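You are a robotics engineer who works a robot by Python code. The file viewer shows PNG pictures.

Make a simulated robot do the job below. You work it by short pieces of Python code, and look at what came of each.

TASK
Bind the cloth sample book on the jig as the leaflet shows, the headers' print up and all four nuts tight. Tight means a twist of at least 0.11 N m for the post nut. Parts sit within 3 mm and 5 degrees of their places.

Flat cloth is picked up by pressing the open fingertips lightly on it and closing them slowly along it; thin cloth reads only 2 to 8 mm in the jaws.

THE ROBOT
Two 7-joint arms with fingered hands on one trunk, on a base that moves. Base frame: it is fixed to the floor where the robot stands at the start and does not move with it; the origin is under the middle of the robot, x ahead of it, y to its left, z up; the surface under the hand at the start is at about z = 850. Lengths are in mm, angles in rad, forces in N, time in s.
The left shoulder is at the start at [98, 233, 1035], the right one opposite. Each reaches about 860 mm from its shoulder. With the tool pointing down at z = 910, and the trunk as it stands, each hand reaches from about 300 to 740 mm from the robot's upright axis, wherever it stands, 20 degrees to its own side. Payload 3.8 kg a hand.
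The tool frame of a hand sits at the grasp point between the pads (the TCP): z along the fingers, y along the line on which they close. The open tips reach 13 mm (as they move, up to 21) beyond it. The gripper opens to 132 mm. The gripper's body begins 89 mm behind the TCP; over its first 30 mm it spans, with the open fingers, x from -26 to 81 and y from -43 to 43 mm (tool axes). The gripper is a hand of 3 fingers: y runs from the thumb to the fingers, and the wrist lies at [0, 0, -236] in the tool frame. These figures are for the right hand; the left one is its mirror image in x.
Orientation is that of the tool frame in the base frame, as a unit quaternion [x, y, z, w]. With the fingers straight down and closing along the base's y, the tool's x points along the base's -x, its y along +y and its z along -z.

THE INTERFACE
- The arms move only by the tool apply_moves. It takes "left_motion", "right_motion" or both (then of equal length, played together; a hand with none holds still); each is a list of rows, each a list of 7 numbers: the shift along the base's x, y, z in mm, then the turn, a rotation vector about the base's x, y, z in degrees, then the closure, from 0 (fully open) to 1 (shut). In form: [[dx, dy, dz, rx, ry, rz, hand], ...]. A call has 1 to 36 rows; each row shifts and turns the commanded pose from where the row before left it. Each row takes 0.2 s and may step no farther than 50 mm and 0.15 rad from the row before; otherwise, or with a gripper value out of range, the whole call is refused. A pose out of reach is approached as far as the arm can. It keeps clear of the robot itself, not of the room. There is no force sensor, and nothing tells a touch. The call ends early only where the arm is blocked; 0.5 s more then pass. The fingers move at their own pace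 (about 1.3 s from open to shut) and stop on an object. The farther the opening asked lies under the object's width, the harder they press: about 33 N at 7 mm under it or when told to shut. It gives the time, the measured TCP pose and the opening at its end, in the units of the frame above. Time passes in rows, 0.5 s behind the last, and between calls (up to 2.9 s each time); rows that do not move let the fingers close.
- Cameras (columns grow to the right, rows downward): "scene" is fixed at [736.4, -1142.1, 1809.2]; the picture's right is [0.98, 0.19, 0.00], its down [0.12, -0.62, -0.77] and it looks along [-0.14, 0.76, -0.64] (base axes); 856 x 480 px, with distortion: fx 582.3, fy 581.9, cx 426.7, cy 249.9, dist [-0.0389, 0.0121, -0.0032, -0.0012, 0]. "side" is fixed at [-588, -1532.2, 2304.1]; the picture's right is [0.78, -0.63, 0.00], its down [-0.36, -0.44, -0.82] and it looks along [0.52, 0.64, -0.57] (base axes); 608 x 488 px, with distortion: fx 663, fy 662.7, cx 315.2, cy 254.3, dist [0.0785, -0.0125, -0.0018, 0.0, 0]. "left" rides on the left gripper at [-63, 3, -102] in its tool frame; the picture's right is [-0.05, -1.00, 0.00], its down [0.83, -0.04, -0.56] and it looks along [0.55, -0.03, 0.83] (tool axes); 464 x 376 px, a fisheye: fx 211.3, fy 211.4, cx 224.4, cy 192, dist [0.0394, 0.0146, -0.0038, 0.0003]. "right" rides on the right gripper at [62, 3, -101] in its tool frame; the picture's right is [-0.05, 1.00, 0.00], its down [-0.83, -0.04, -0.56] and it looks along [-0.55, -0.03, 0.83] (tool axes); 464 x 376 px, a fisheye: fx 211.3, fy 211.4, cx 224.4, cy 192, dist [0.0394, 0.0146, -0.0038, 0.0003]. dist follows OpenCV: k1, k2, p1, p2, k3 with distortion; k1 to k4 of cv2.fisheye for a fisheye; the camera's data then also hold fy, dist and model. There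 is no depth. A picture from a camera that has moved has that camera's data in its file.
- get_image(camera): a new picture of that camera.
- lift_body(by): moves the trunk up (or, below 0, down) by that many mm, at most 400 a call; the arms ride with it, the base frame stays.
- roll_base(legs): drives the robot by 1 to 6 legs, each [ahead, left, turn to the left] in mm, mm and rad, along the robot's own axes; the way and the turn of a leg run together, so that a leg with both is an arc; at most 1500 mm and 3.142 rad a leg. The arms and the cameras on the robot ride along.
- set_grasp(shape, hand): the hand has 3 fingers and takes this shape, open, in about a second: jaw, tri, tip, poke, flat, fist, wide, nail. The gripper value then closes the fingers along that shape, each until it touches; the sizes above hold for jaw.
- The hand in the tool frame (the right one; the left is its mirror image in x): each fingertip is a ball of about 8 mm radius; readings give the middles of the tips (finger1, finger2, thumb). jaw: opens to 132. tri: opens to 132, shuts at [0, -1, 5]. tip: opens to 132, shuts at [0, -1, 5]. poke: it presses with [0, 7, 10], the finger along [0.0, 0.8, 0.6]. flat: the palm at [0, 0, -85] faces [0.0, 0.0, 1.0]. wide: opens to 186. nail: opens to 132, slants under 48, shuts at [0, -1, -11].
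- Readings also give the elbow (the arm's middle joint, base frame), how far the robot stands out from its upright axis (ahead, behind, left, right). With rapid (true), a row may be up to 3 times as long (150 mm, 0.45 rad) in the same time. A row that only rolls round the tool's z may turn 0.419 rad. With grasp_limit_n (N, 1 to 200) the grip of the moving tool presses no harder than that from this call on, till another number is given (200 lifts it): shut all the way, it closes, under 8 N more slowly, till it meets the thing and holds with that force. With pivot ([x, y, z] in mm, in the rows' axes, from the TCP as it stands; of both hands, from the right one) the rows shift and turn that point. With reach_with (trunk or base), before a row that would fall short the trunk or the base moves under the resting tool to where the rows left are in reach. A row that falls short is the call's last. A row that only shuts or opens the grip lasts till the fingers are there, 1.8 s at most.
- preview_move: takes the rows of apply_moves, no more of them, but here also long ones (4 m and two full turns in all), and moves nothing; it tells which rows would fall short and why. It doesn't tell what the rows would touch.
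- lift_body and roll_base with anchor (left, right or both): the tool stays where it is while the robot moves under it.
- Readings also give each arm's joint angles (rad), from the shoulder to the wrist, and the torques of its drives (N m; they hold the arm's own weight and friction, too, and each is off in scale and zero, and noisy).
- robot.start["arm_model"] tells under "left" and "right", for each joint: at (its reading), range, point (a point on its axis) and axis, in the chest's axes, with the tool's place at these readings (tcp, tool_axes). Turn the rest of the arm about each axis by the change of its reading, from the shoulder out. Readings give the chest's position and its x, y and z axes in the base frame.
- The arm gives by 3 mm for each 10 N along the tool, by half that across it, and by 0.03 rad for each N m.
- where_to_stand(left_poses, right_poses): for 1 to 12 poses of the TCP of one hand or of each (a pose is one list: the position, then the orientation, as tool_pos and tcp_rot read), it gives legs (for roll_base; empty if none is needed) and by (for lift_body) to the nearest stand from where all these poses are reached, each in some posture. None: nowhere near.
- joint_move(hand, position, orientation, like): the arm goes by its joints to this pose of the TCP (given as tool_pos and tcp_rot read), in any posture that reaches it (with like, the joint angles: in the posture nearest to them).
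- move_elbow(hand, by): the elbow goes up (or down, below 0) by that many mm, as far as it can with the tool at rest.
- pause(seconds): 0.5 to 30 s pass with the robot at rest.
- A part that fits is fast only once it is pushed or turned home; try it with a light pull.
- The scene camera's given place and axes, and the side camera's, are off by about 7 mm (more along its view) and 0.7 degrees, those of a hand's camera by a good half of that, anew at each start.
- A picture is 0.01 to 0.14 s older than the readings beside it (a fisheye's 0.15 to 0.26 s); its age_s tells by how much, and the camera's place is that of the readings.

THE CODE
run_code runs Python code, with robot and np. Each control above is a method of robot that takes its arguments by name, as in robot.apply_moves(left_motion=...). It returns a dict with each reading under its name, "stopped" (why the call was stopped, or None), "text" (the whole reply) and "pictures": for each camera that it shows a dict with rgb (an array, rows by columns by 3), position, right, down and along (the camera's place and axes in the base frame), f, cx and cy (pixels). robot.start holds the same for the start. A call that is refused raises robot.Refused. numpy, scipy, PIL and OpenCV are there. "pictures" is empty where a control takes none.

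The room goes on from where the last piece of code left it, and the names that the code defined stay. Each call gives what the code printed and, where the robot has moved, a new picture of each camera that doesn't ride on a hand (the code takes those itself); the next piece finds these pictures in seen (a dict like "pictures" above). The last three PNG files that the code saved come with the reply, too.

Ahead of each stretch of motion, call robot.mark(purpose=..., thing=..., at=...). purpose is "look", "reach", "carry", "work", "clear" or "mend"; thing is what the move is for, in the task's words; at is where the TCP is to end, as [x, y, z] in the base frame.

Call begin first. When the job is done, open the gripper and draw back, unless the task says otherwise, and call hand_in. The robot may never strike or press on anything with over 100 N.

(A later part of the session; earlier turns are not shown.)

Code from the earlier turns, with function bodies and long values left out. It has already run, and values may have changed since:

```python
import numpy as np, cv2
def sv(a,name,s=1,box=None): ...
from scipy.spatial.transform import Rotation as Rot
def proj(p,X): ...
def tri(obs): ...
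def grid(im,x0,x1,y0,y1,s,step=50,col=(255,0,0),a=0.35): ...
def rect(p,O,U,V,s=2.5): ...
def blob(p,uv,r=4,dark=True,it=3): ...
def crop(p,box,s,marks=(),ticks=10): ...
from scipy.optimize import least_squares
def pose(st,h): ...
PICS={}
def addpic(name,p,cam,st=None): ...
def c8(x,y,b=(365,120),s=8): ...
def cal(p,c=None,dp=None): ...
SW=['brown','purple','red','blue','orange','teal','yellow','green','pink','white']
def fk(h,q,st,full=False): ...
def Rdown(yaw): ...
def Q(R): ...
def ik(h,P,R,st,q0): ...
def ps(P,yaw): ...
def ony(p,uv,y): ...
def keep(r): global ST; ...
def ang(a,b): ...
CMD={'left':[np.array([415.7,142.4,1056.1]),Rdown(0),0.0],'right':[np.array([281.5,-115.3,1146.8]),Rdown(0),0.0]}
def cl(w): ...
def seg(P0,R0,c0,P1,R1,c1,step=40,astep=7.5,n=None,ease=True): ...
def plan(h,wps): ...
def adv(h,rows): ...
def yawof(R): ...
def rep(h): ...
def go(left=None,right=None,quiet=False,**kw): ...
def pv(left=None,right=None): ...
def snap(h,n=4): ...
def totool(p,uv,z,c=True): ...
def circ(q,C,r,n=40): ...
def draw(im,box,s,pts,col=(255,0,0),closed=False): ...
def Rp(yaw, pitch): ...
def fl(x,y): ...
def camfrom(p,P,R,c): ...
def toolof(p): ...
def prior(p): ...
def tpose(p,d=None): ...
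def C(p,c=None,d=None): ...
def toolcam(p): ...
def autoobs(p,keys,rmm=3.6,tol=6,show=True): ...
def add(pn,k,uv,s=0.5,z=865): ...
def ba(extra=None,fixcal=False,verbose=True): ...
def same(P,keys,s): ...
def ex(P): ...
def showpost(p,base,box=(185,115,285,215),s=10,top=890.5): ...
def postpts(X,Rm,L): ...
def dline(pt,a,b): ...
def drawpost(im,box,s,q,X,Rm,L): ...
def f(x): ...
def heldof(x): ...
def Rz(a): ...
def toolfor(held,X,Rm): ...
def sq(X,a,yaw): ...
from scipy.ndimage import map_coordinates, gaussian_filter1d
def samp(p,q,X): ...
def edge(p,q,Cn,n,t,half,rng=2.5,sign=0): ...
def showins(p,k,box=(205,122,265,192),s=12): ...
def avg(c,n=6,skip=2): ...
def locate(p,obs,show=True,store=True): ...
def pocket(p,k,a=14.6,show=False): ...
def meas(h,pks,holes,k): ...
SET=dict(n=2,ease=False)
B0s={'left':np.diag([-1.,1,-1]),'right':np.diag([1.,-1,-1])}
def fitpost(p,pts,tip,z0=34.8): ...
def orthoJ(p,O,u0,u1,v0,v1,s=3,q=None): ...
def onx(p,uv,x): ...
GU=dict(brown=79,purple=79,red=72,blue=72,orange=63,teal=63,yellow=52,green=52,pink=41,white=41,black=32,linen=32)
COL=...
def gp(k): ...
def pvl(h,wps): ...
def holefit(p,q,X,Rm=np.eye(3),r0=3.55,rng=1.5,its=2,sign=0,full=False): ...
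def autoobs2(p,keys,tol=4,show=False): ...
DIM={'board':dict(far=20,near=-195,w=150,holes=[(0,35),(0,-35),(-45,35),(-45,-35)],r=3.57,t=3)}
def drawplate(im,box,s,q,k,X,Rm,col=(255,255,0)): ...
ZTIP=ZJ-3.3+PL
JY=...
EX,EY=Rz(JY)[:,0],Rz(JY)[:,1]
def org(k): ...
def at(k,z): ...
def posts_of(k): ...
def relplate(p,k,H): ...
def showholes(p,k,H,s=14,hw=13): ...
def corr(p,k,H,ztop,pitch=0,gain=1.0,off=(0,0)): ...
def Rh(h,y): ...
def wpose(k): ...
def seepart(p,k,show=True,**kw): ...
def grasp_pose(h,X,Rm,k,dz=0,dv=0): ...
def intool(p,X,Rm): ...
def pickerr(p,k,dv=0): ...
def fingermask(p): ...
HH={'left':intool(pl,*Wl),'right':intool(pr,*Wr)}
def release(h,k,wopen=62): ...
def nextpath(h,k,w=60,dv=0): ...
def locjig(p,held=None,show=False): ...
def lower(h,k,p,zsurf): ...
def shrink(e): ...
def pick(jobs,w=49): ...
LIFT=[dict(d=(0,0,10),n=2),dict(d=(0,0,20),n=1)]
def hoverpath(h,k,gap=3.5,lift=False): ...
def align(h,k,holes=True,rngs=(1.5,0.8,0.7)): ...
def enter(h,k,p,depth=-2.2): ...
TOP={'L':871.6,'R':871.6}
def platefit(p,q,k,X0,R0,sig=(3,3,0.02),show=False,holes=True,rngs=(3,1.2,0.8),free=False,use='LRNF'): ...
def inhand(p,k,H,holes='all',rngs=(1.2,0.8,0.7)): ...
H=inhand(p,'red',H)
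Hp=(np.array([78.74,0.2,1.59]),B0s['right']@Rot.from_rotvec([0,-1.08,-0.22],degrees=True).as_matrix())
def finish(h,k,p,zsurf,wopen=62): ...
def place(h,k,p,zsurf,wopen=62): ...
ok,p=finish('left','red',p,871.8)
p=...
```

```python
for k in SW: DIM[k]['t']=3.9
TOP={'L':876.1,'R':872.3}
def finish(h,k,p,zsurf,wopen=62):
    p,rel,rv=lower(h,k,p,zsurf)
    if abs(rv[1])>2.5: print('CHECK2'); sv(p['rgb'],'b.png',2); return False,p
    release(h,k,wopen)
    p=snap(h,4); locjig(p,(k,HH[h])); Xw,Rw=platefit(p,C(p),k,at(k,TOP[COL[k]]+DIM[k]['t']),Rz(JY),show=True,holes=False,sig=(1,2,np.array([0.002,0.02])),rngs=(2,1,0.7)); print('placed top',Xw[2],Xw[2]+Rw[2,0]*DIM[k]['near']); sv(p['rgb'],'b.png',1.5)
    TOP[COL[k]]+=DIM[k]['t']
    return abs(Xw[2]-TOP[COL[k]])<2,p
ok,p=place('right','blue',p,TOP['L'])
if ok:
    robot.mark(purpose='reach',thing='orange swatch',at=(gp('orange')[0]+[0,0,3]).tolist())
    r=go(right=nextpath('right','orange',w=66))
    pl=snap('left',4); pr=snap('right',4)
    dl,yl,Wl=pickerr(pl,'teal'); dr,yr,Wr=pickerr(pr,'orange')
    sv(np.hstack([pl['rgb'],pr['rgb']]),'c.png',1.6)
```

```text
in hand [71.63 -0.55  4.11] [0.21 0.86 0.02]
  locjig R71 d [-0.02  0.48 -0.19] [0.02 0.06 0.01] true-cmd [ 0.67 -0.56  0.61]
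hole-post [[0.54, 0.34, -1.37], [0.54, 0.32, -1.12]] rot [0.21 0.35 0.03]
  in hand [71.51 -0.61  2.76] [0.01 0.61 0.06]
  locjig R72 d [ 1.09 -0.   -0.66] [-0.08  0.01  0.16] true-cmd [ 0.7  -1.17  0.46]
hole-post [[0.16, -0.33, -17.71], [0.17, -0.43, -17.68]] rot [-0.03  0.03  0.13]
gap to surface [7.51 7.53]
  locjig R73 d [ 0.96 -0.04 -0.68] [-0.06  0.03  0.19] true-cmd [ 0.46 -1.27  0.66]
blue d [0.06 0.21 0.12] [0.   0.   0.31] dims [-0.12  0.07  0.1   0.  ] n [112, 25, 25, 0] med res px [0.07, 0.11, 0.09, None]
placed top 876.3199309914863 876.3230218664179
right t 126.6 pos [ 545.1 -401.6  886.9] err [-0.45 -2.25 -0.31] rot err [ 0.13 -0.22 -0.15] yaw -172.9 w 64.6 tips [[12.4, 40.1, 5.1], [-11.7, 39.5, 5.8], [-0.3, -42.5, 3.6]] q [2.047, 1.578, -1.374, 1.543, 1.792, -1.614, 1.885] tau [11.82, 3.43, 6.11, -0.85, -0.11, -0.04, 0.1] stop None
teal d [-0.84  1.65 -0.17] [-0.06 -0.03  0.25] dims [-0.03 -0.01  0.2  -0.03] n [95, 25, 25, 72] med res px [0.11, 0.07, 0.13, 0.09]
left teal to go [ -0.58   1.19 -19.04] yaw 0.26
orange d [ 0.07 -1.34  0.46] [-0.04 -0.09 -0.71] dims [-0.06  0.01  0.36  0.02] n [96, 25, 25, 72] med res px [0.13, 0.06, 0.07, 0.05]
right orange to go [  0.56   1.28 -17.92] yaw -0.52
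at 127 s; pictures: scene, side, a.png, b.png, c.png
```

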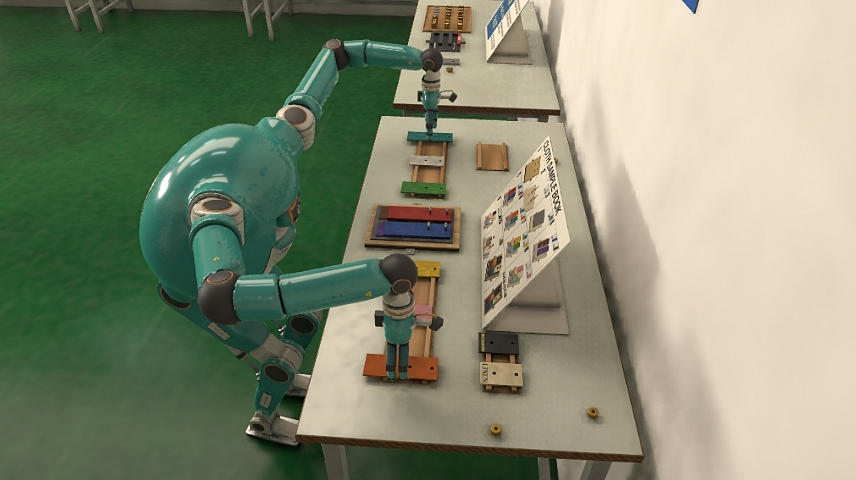

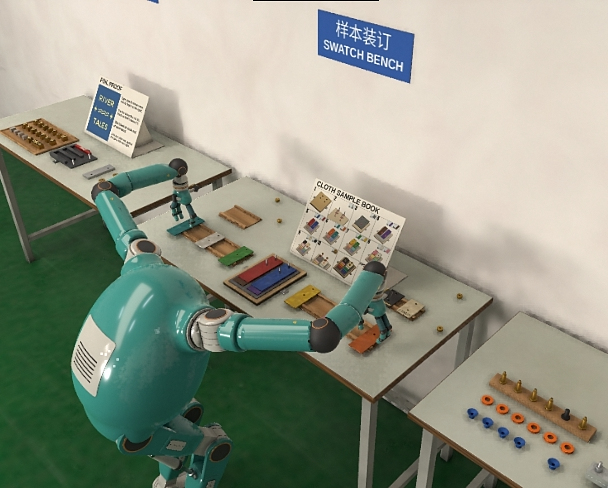

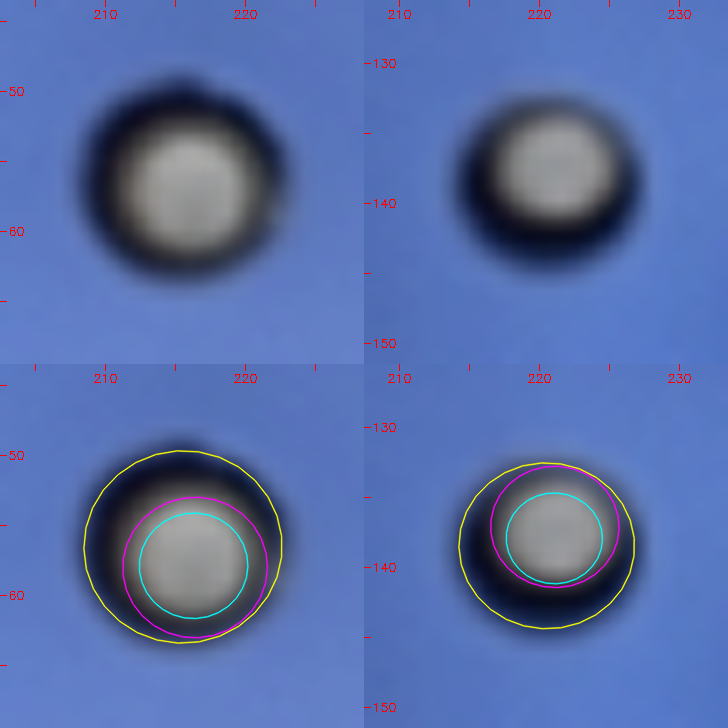

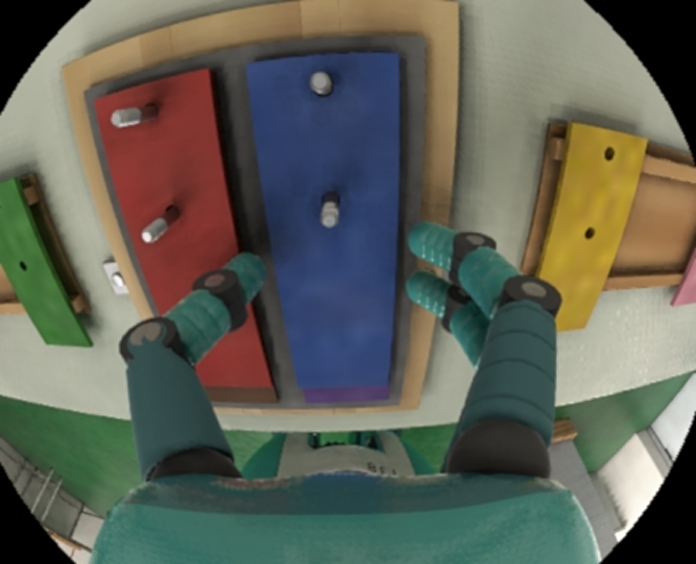

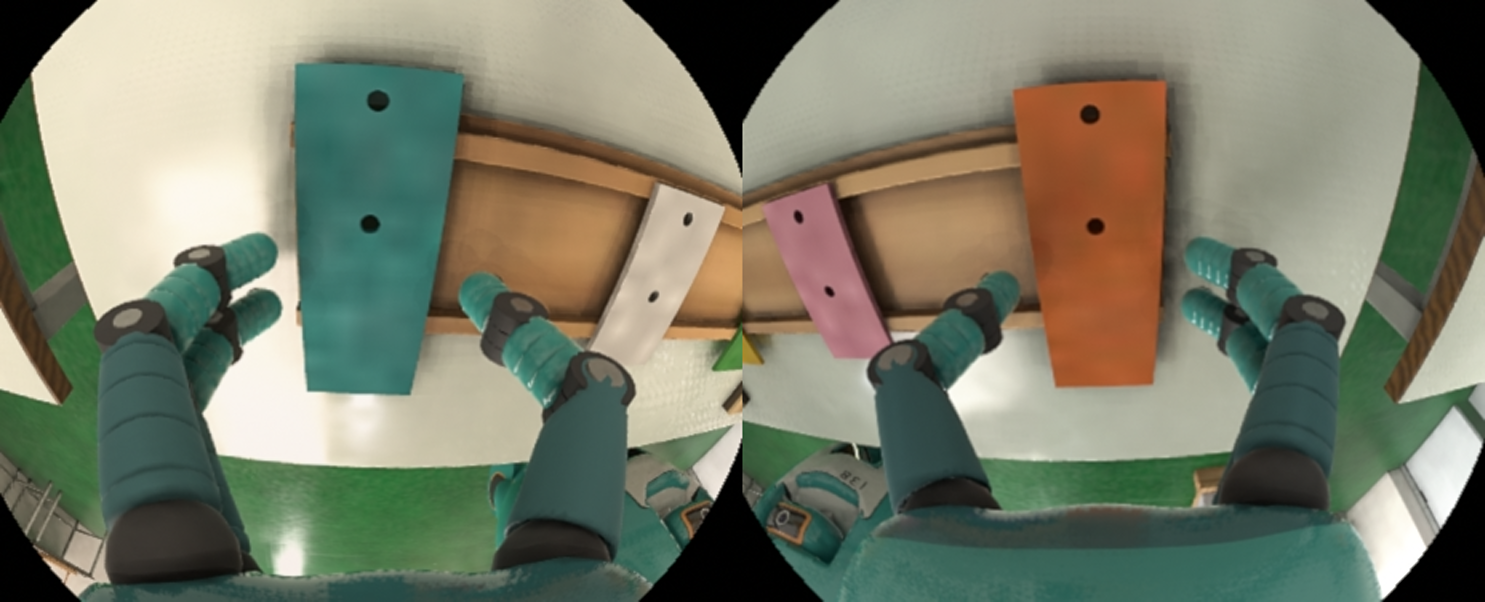

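```python
pick({'left':('teal',pl,dl,yl,Wl),'right':('orange',pr,dr,yr,Wr)})
robot.mark(purpose='carry',thing='teal swatch',at=(at('teal',890)-63*EX).tolist())
BIAS={'left':np.array([-0.4,-0.4,-0.9]),'right':np.array([0.2,-0.6,0.0])}
r=go(left=hoverpath('left','teal',lift=True),right=LIFT)
p,rel,rv=align('left','teal',rngs=(2.5,1.2,0.7))
sv(showholes(p,'teal',HH['left']),'a.png'); sv(p['rgb'],'b.png',1.5)
```

```text
in hand [-63.    -0.24   2.39] [-0.03  0.02  0.15]
left width 51.6 [[-12.2, 33.6, 5.6], [12.2, 34.4, 5.0], [0.1, -33.8, 4.2]]
  in hand [62.33  0.48  3.76] [ 0.01  0.05 -0.24]
right width 51.4 [[12.0, 33.8, 5.2], [-12.2, 34.3, 5.0], [0.3, -34.0, 3.8]]
left t 133.1 pos [498.   46.8 912.2] err [-1.49  0.19  0.22] rot err [-0.25 -0.11  0.26] yaw 7.2 w 51.2 tips [[-12.2, 33.6, 5.6], [12.2, 34.4, 5.0], [0.1, -33.8, 4.2]] q [2.19, 0.871, -1.211, 1.689, -1.361, 1.717, -0.11] tau [11.65, 5.36, 4.1, -0.62, -0.14, -0.09, -0.04] stop None
right t 133.1 pos [ 545.  -399.8  899.6] err [-0.89 -1.33  0.31] rot err [0.1  0.24 0.11] yaw -172.9 w 51.3 tips [[12.0, 33.8, 5.2], [-12.2, 34.3, 5.0], [0.3, -34.0, 3.8]] q [2.112, 1.573, -1.424, 1.531, 1.812, -1.635, 1.885] tau [11.44, 2.81, 6.11, -1.33, -0.02, -0.04, 0.04] stop None
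  in hand [-63.28   0.01   2.53] [-0.02 -0.02  0.07]
  locjig L78 d [0.33 0.14 0.25] [0.23 0.25 0.03] true-cmd [-0.38  0.35  0.25]
hole-post [[0.21, 1.37, 4.32], [0.23, 1.21, 4.43]] rot [0.06 0.14 0.21]
at 133 s; pictures: scene, side, a.png, b.png
```

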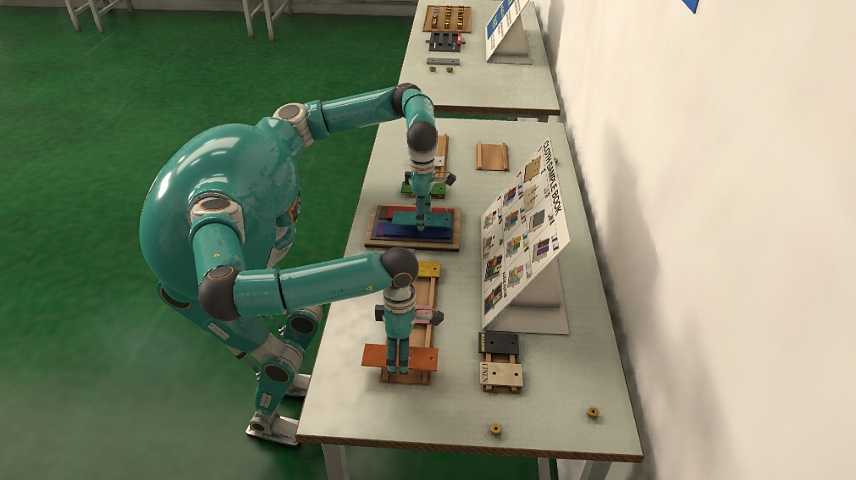

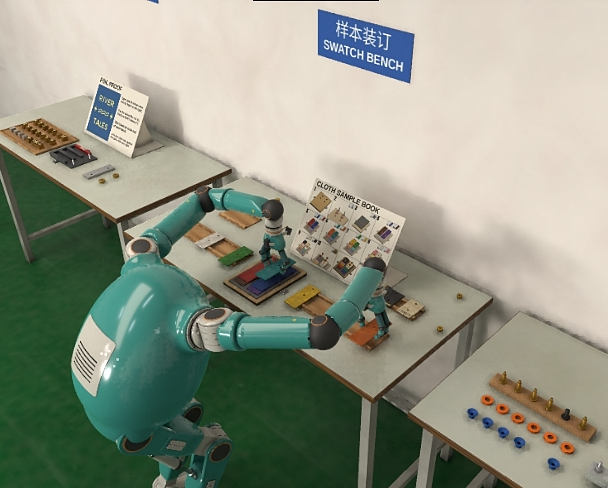

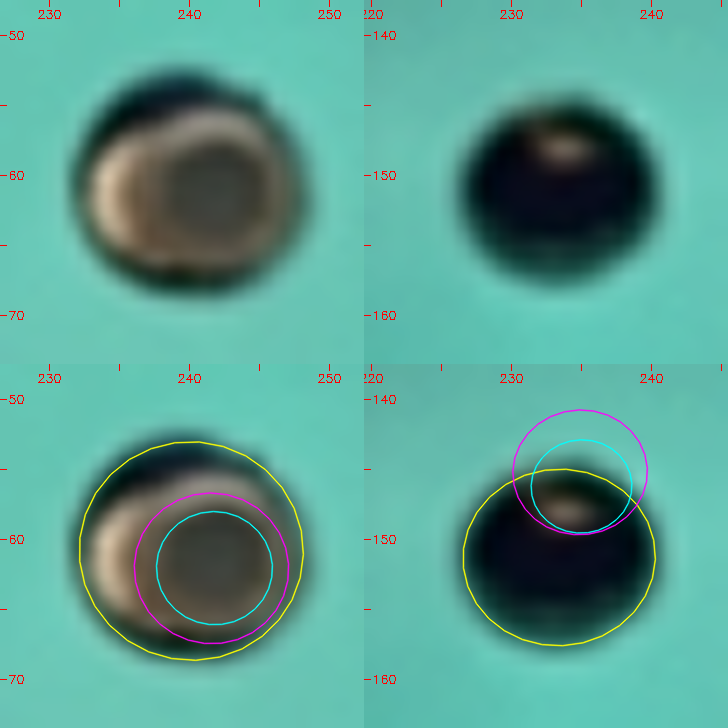

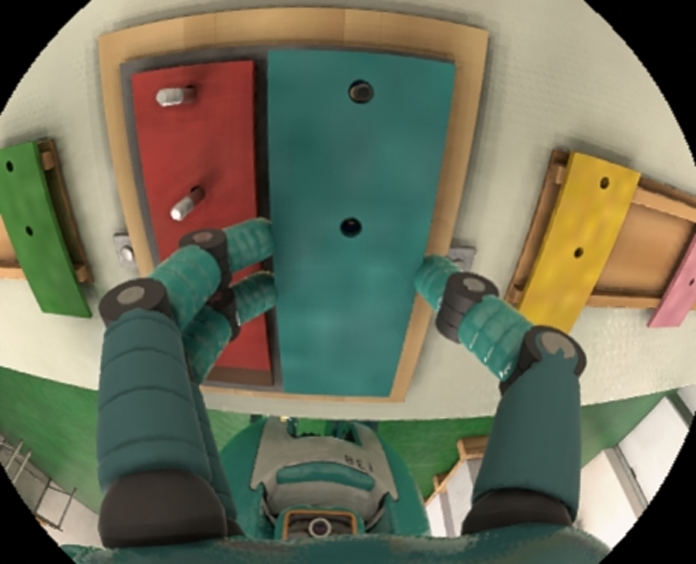

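```python
ok,p=place('left','teal',p,TOP['L'])
print(ok,TOP)
```

```text
in hand [-63.31   0.02   2.9 ] [-0.15  0.06  0.08]
  locjig L79 d [ 0.88  0.18 -0.18] [0.04 0.12 0.01] true-cmd [ 0.55 -0.31  0.76]
hole-post [[1.04, -0.21, -2.01], [1.06, -0.37, -1.92]] rot [-0.28  0.08  0.21]
  in hand [-63.21  -0.07   2.18] [-0.01 -0.14  0.01]
  locjig L80 d [ 0.12  0.72 -0.41] [0.08 0.14 0.05] true-cmd [0.33 0.65 0.82]
hole-post [[0.21, 0.85, -17.73], [0.23, 0.7, -17.77]] rot [-0.11 -0.06  0.19]
gap to surface [7.48 7.45]
  locjig L81 d [ 0.    0.67 -0.45] [0.08 0.12 0.02] true-cmd [0.32 0.54 1.07]
teal d [0.25 0.66 0.  ] [-0.    0.11  0.2 ] dims [-0.11  0.08  0.11  0.  ] n [96, 25, 25, 0] med res px [0.07, 0.08, 0.1, None]
placed top 880.1003284958987 880.3575143934568
True {'L': 876.1, 'R': 880.0999999999999}
at 137 s; pictures: scene, side, a.png, b.png
```

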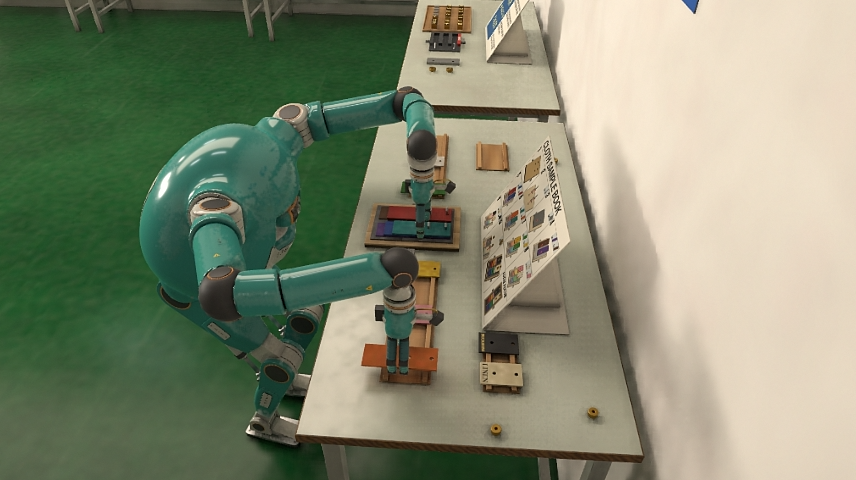

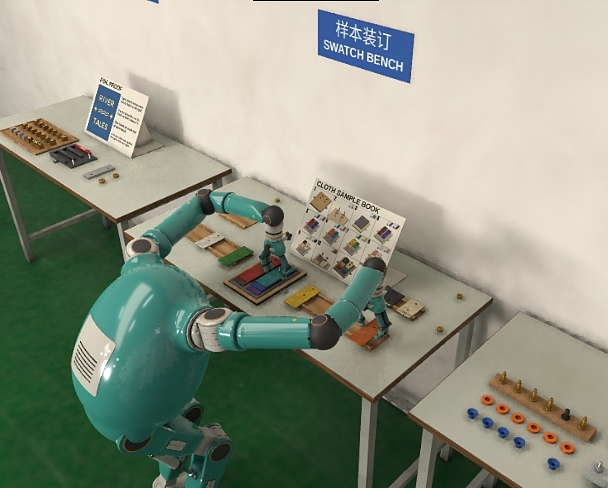

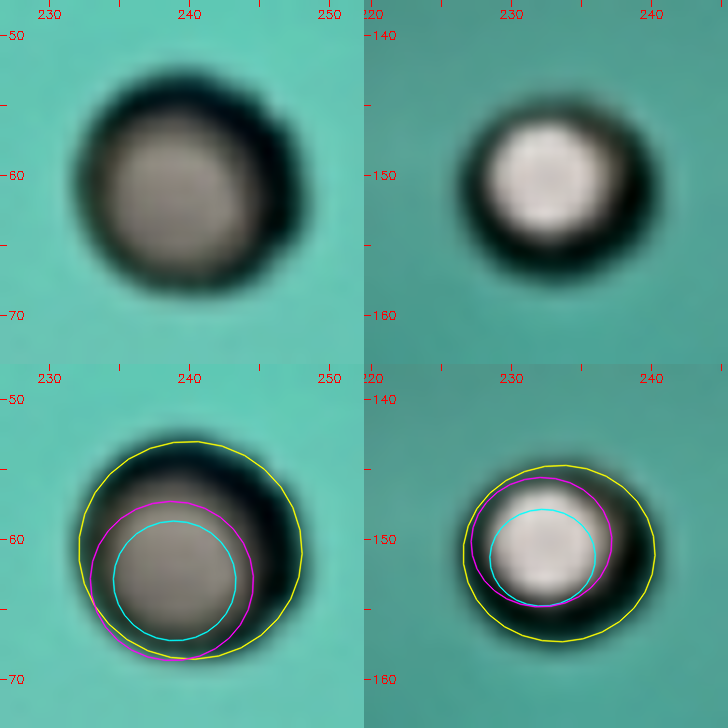

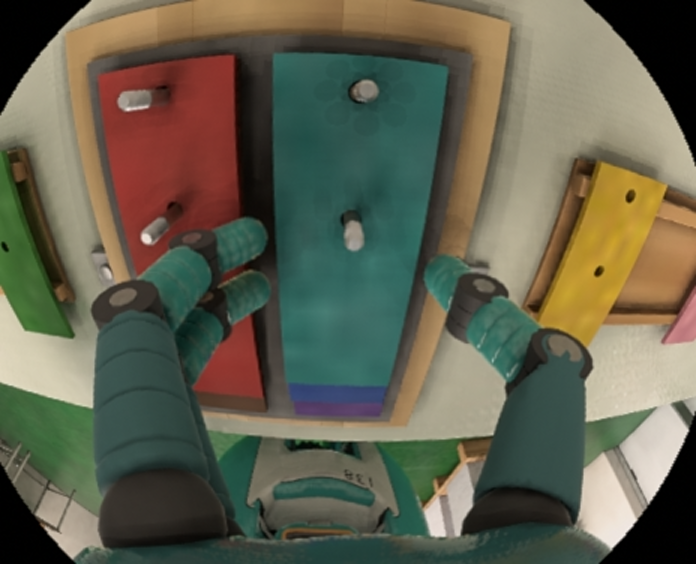

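```python
robot.mark(purpose='carry',thing='orange swatch to the left posts (left hand on to the green swatch)',at=[float(x) for x in np.array(hoverpath('right','orange')[0].get('P',[500,117,910]))])
Lp=nextpath('left','green',w=66); Rp_=[dict(n=4,ease=False)]+hoverpath('right','orange')
print(Lp); print(Rp_)
import inspect
```

```text
[{'d': (0, 0, np.float64(35.05713812954832)), 'n': 2}, {'P': array([487.17, 114.88, 932.  ]), 'n': 2, 'c': 0.5}, {'P': array([467.43, 231.84, 906.05]), 'R': array([[-0.99, -0.13,  0.  ],
       [-0.13,  0.99,  0.  ],
       [ 0.  ,  0.  , -1.  ]]), 'ease': False, 'step': 44}, {'P': array([463.27, 256.5 , 888.05]), 'n': 2}, {'n': 2, 'ease': False}]
[{'n': 4, 'ease': False}, {'P': array([ 543.24, -373.61,  928.42]), 'n': 1}, {'P': array([492.38, 102.24, 923.42]), 'R': array([[ 0.99,  0.13,  0.  ],
       [ 0.13, -0.99, -0.  ],
       [ 0.  ,  0.  , -1.  ]]), 'ease': False, 'step': 42}, {'P': array([490.89, 116.17, 912.42]), 'n': 2}, {'n': 2, 'ease': False}]
at 137 s; pictures: none, as the robot has not moved
```

```python
robot.mark(purpose='carry',thing='orange swatch to the left posts (left hand on to the green swatch)',at=[491,116,912])
go(left=Lp,right=Rp_)
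p,rel,rv=align('right','orange',rngs=(2.5,1.2,0.7))
```

```text
left t 141.1 pos [462.1 256.2 888.6] err [-1.17 -0.3   0.55] rot err [-0.22 -0.13 -0.05] yaw 7.2 w 64.9 tips [[-12.5, 40.9, 4.8], [12.3, 40.6, 4.6], [0.3, -41.6, 4.3]] q [1.993, 1.51, -1.155, 2.035, -1.314, 1.653, -0.428] tau [7.45, 5.25, 3.37, -2.16, -0.01, -0.06, -0.07] stop None
right t 141.1 pos [490.7 115.3 913. ] err [-0.19 -0.87  0.58] rot err [ 0.1   0.29 -0.25] yaw -172.9 w 52.0 tips [[11.2, 33.3, 4.2], [-11.6, 32.9, 4.9], [0.2, -34.6, 3.8]] q [2.407, 0.419, -1.382, 1.251, 1.866, -1.62, 2.806] tau [16.19, 5.4, 5.5, -1.33, -0.09, 0.04, 0.08] stop None
  in hand [62.5  -0.36  2.11] [-0.12 -1.22 -0.16]
  locjig R82 d [-0.22  0.09  0.97] [0.02 0.03 0.03] true-cmd [ 0.32 -0.83  1.25]
hole-post [[0.27, 0.39, 6.1], [0.26, 0.52, 5.33]] rot [ 0.15 -0.98 -0.16]
at 141 s; pictures: scene, side
```

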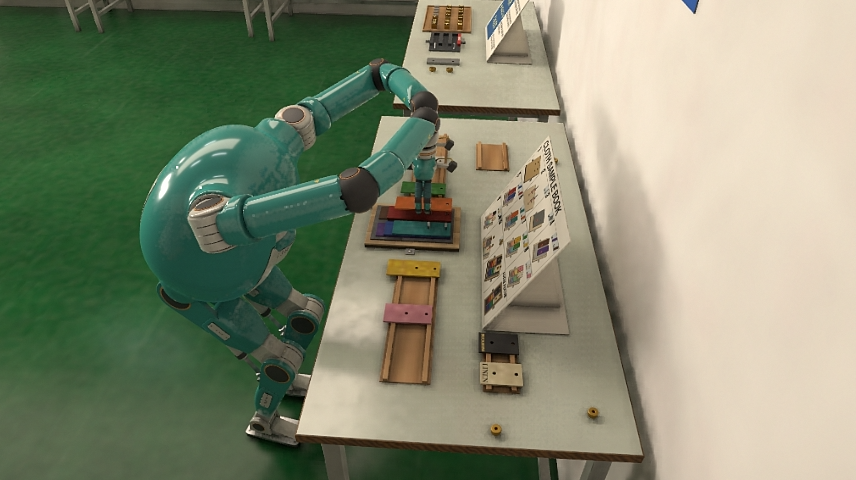

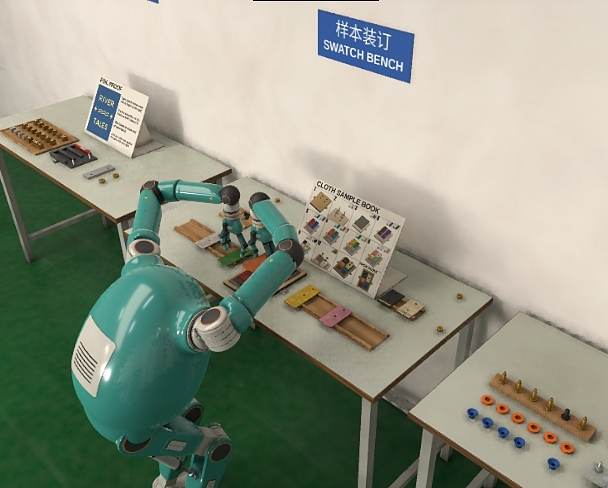

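```python
pl=snap('left',4)
sv(np.hstack([pl['rgb'],p['rgb']]),'a.png',1.6)
print(DIM,GU)
```

```text
{'board': {'far': 20, 'near': -195, 'w': 150, 'holes': [(0, 35), (0, -35), (-45, 35), (-45, -35)], 'r': 3.57, 't': 3}, 'brown': {'far': 12, 'near': -182.6, 'w': 56, 'holes': [(0, 0), (-45, 0)], 'r': 3.57, 't': 3.9}, 'purple': {'far': 12, 'near': -182.6, 'w': 56, 'holes': [(0, 0), (-45, 0)], 'r': 3.57, 't': 3.9}, 'red': {'far': 12, 'near': -160.4, 'w': 56, 'holes': [(0, 0), (-45, 0)], 'r': 3.57, 't': 3.9}, 'blue': {'far': 12, 'near': -160.4, 'w': 56, 'holes': [(0, 0), (-45, 0)], 'r': 3.57, 't': 3.9}, 'orange': {'far': 12, 'near': -138.3, 'w': 56, 'holes': [(0, 0), (-45, 0)], 'r': 3.57, 't': 3.9}, 'teal': {'far': 12, 'near': -138.3, 'w': 56, 'holes': [(0, 0), (-45, 0)], 'r': 3.57, 't': 3.9}, 'yellow': {'far': 12, 'near': -116.6, 'w': 56, 'holes': [(0, 0), (-45, 0)], 'r': 3.57, 't': 3.9}, 'green': {'far': 12, 'near': -116.6, 'w': 56, 'holes': [(0, 0), (-45, 0)], 'r': 3.57, 't': 3.9}, 'pink': {'far': 12, 'near': -94.6, 'w': 56, 'holes': [(0, 0), (-45, 0)], 'r': 3.57, 't': 3.9}, 'white': {'far': 12, 'near': -94.6, 'w': 56, 'holes': [(0, 0), (-45, 0)], 'r': 3.57, 't': 3.9}, 'black': {'far': 12, 'near': -73, 'w': 56, 'holes': [(0, 0), (-45, 0)], 'r': 3.57, 't': 3}, 'linen': {'far': 12, 'near': -73, 'w': 56, 'holes': [(0, 0), (-45, 0)], 'r': 3.57, 't': 3}, 'jig': {'far': 37, 'near': -207.5, 'w': 180, 'holes': [], 'r': 3.5, 't': 13}} {'brown': 79, 'purple': 79, 'red': 72, 'blue': 72, 'orange': 63, 'teal': 63, 'yellow': 52, 'green': 52, 'pink': 41, 'white': 41, 'black': 32, 'linen': 32}
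at 141 s; pictures: a.png
```

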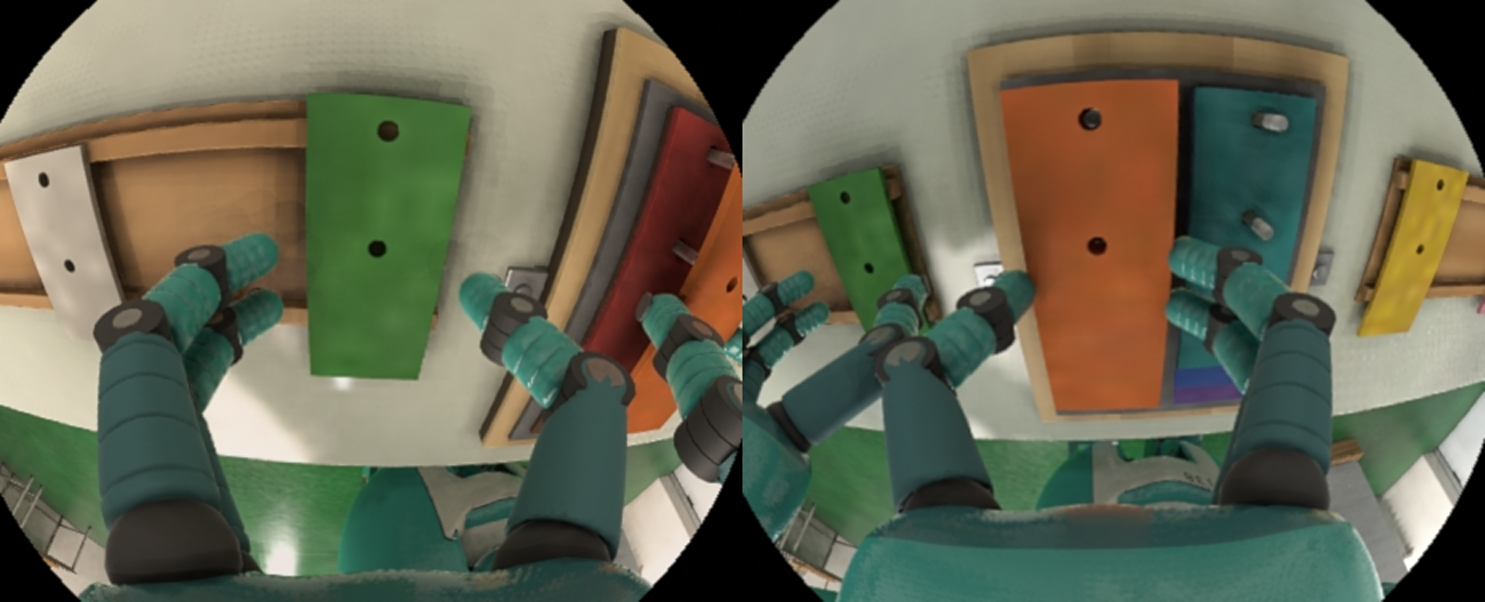

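```python
robot.mark(purpose='carry',thing='orange swatch onto the left posts',at=[491,116,893])
ok,p=place('right','orange',p,TOP['R'])
print(ok,TOP)
```

```text
in hand [62.54 -0.37  1.89] [-0.06 -1.37 -0.13]
  locjig R84 d [ 0.73 -0.21  0.02] [-0.02 -0.01  0.06] true-cmd [ 0.45 -0.77  0.14]
hole-post [[0.27, 0.17, -3.04], [0.26, 0.29, -3.2]] rot [ 0.04 -0.2  -0.15]
  in hand [62.56 -0.07  2.  ] [ 0.03 -0.66 -0.32]
  locjig R85 d [ 0.18  0.77 -0.09] [ 0.02 -0.    0.01] true-cmd [ 0.7  -0.96 -0.05]
hole-post [[0.4, -0.43, -14.96], [0.36, -0.17, -14.56]] rot [ 0.06  0.51 -0.34]
gap to surface [6.26 6.65]
  locjig R86 d [-0.03  0.96  0.03] [-0.   -0.01  0.  ] true-cmd [ 0.55 -0.79  0.16]
orange d [ 0.38 -0.43  0.43] [ 0.03  0.03 -0.8 ] dims [-0.04  0.04  0.04  0.  ] n [96, 25, 25, 0] med res px [0.06, 0.09, 0.11, None]
placed top 880.4276207625194 880.4872942238042
True {'L': 880.0, 'R': 880.0999999999999}
at 145 s; pictures: scene, side, a.png, b.png
```

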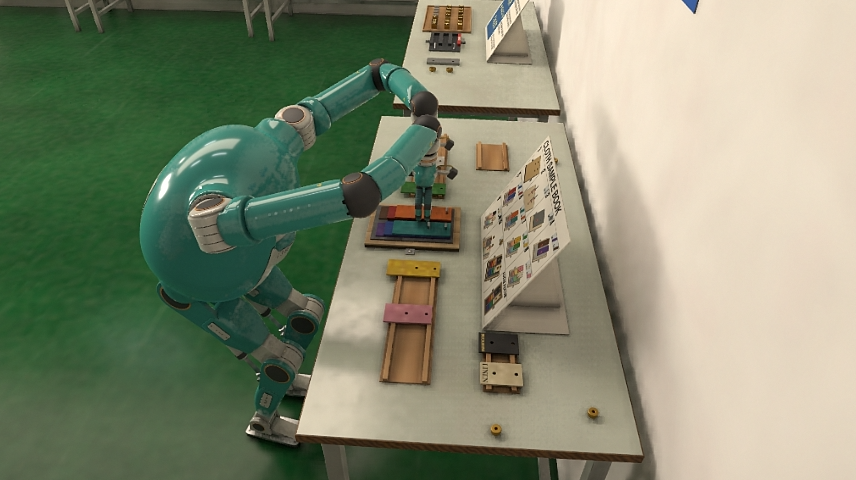

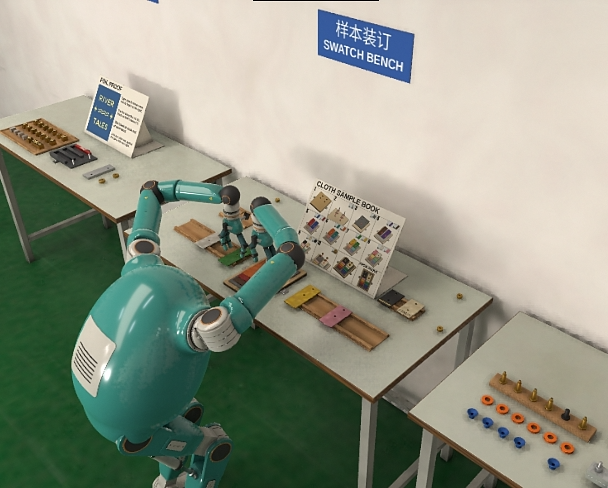

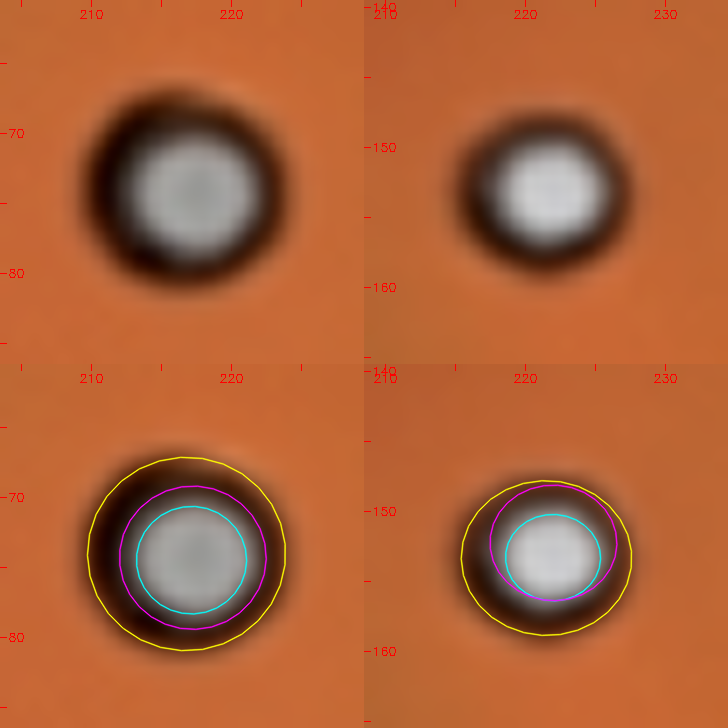

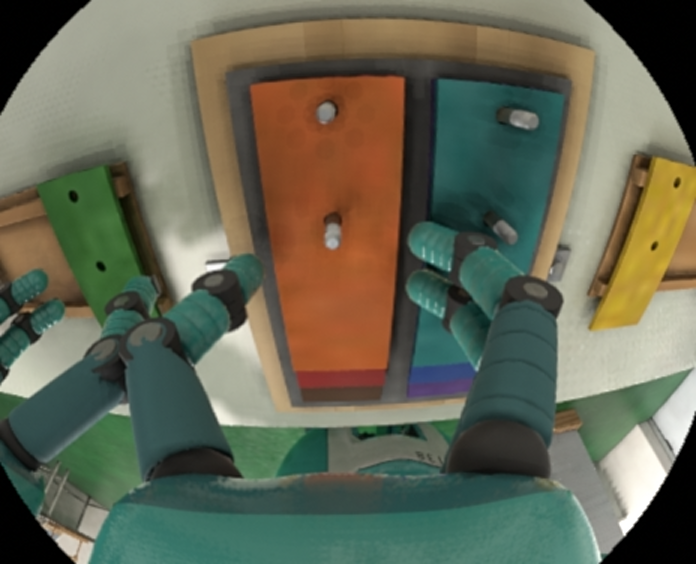

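```python
path=nextpath('right','yellow',w=66)
robot.mark(purpose='reach',thing='yellow and green swatches',at=[float(x) for x in path[-2]['P']])
go(right=path)
pl=snap('left',4); dl,yl,Wl=pickerr(pl,'green')
pr=snap('right',4); dr,yr,Wr=pickerr(pr,'yellow')
im=[]
for q in (pl,pr):
    a=cv2.resize(q['rgb'],None,fx=1.6,fy=1.6,interpolation=cv2.INTER_CUBIC)
    for u,v in q['edgepts']: cv2.circle(a,(int((u+.5)*1.6),int((v+.5)*1.6)),1,(255,0,255),-1)
    im.append(a)
sv(np.hstack(im),'a.png',1)
```

```text
right t 147.0 pos [508.7 -98.1 886. ] err [ 1.25 -1.02 -1.23] rot err [-0.01  0.23 -0.38] yaw -173.0 w 64.7 tips [[12.4, 40.6, 4.9], [-11.8, 40.1, 4.6], [-0.2, -41.8, 3.6]] q [2.222, 1.028, -1.375, 1.763, 1.817, -1.585, 2.676] tau [15.41, 2.5, 5.97, -1.63, 0.0, -0.15, 0.07] stop None
green d [ 0.41 -2.11 -0.  ] [-0.02 -0.06 -0.55] dims [-0.06 -0.    0.1  -0.05] n [82, 25, 25, 72] med res px [0.12, 0.07, 0.13, 0.08]
left green to go [  0.73  -1.77 -19.81] yaw -0.54
yellow d [0.68 1.94 0.63] [ 0.13 -0.24 -0.17] dims [0.05 0.13 0.15 0.02] n [82, 25, 25, 72] med res px [0.22, 0.09, 0.07, 0.08]
right yellow to go [ -0.24   1.94 -16.31] yaw 0.17
at 147 s; pictures: scene, side, a.png
```

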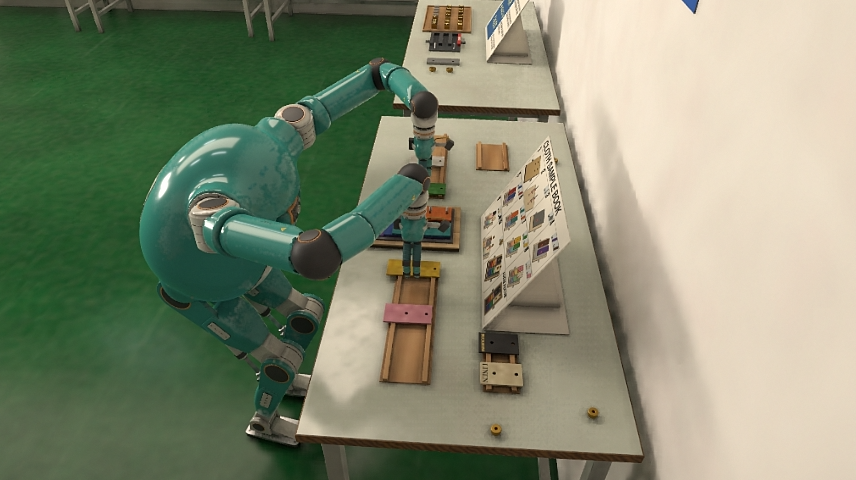

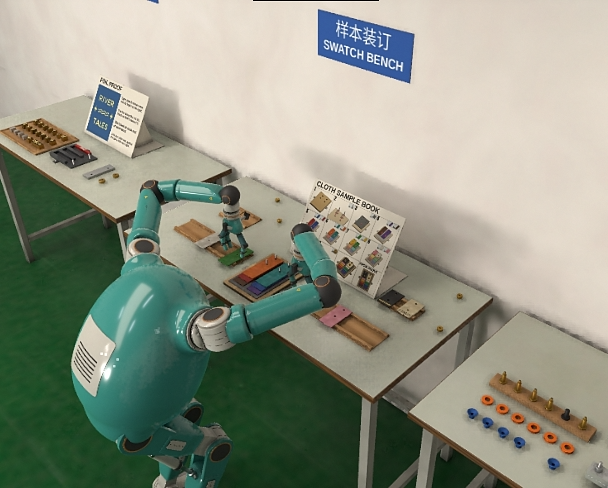

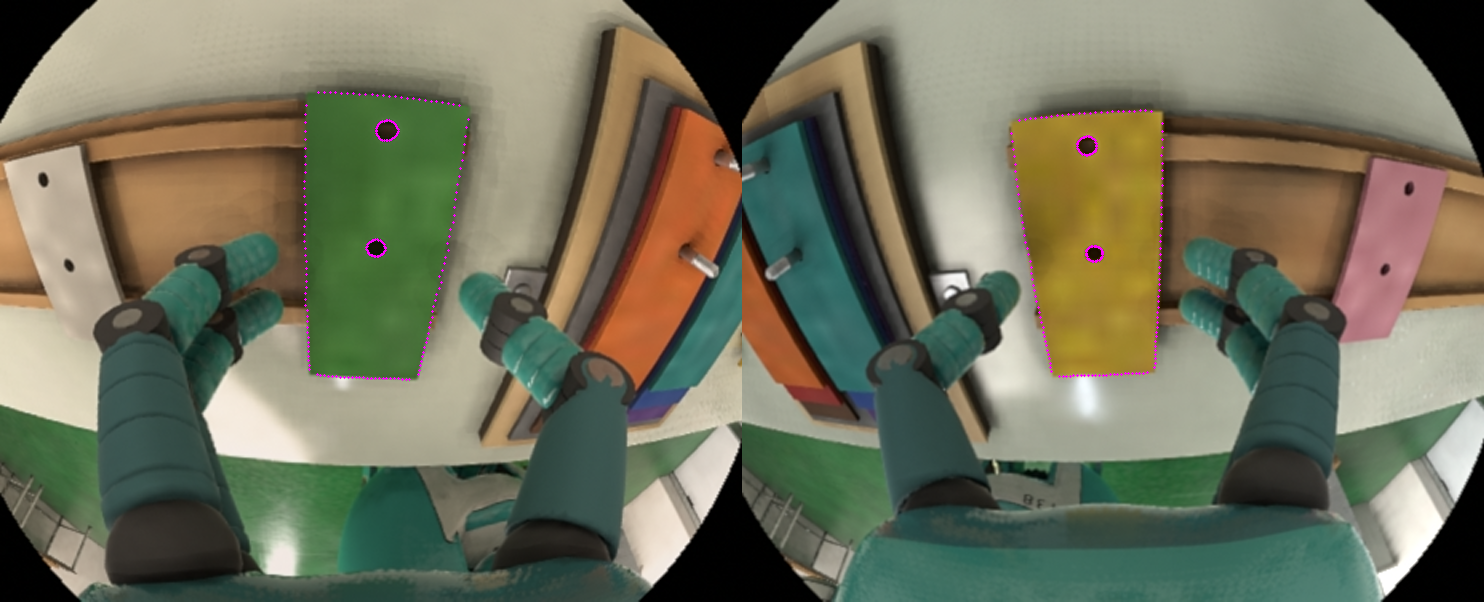

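```python
pick({'left':('green',pl,dl,yl,Wl),'right':('yellow',pr,dr,yr,Wr)})
print(hoverpath('right','yellow',lift=True),LIFT)
```

```text
in hand [-51.43  -0.58   2.47] [ 0.07 -0.07 -0.65]
left width 51.6 [[-11.6, 33.7, 4.1], [11.8, 34.1, 5.4], [0.4, -34.3, 4.1]]
  in hand [52.27 -0.05  3.59] [ 0.02 -0.59  0.14]
right width 52.8 [[12.0, 34.4, 5.0], [-11.5, 34.0, 4.5], [0.6, -33.8, 4.2]]
[{'d': (0, 0, 10), 'n': 2}, {'d': (0, 0, 20), 'n': 1}, {'P': array([506.56, -70.55, 928.83]), 'n': 1}, {'P': array([501.36, 103.29, 923.83]), 'R': array([[ 0.99,  0.12, -0.01],
       [ 0.12, -0.99, -0.  ],
       [-0.01,  0.  , -1.  ]]), 'ease': False, 'step': 42}, {'P': array([500.94, 117.28, 912.83]), 'n': 2}, {'n': 2, 'ease': False}] [{'d': (0, 0, 10), 'n': 2}, {'d': (0, 0, 20), 'n': 1}]
at 149 s; pictures: scene, side
```

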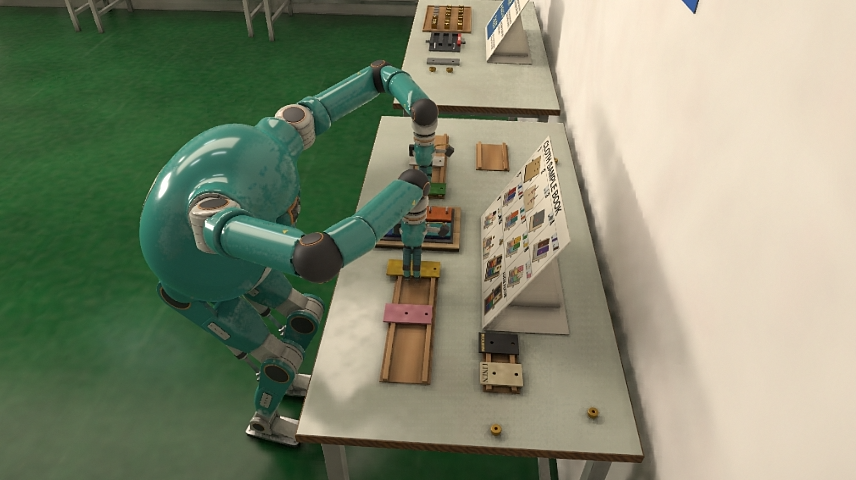

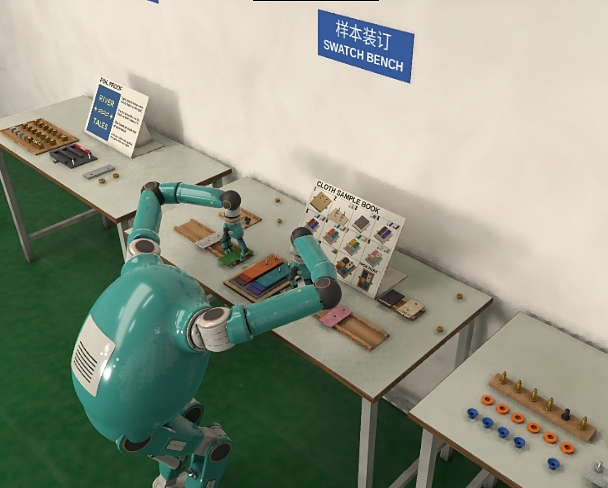

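```python
robot.mark(purpose='carry',thing='yellow swatch to the left posts',at=[501,117,913])
go(right=hoverpath('right','yellow',lift=True),left=LIFT)
p,rel,rv=align('right','yellow',rngs=(2.5,1.2,0.7))
if np.abs(rel[:,:2]).max()<2.5 and abs(rv[1])<2.5 and rel[:,2].min()>1.5:
    ok,p=place('right','yellow',p,TOP['R']); print(ok,TOP)
else: sv(p['rgb'],'b.png',2)
```

```text
left t 152.3 pos [462.8 255.1 899.2] err [-0.91 -0.03  0.96] rot err [-0.33 -0.25  0.22] yaw 7.2 w 51.1 tips [[-11.6, 33.7, 4.1], [11.8, 34.1, 5.4], [0.4, -34.3, 4.1]] q [1.988, 1.501, -1.14, 2.025, -1.309, 1.669, -0.426] tau [8.34, 4.88, 3.67, -2.2, -0.04, -0.03, 0.0] stop None
right t 152.3 pos [501.  117.1 913.2] err [ 0.06 -0.18  0.37] rot err [-0.16 -0.13  0.13] yaw -172.9 w 52.0 tips [[12.0, 34.4, 5.0], [-11.5, 34.0, 4.5], [-0.2, -35.0, 3.7]] q [2.388, 0.393, -1.381, 1.183, 1.852, -1.635, 2.763] tau [16.37, 5.03, 5.41, -1.21, -0.05, 0.02, 0.07] stop None
  in hand [52.35 -0.17  4.18] [-0.13 -0.38  0.15]
  locjig R91 d [ 0.7  -0.95  0.01] [-0.11 -0.01  0.01] true-cmd [ 0.76 -0.78  0.89]
hole-post [[0.61, 0.02, 3.89], [0.62, -0.09, 3.97]] rot [-0.41  0.06  0.15]
  in hand [52.24 -0.18  4.55] [-0.04 -0.15  0.06]
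  locjig R92 d [-0.16  0.92  0.03] [-0.03  0.02  0.08] true-cmd [ 1.19 -0.45  0.54]
hole-post [[0.54, 0.34, -2.98], [0.54, 0.32, -2.69]] rot [-0.31  0.33  0.03]
  in hand [52.1  -0.23  0.51] [ 0.06 -2.95  0.05]
  locjig R93 d [0.19 0.45 0.49] [-0.04 -0.04 -0.03] true-cmd [ 1.41 -0.44  2.72]
hole-post [[0.55, 0.32, -10.17], [0.61, 0.25, -12.2]] rot [ 0.14 -2.59  0.09]
gap to surface [11.04  9.01]
CHECK2
False {'L': 880.0, 'R': 880.0999999999999}
at 155 s; pictures: scene, side, a.png, b.png
```

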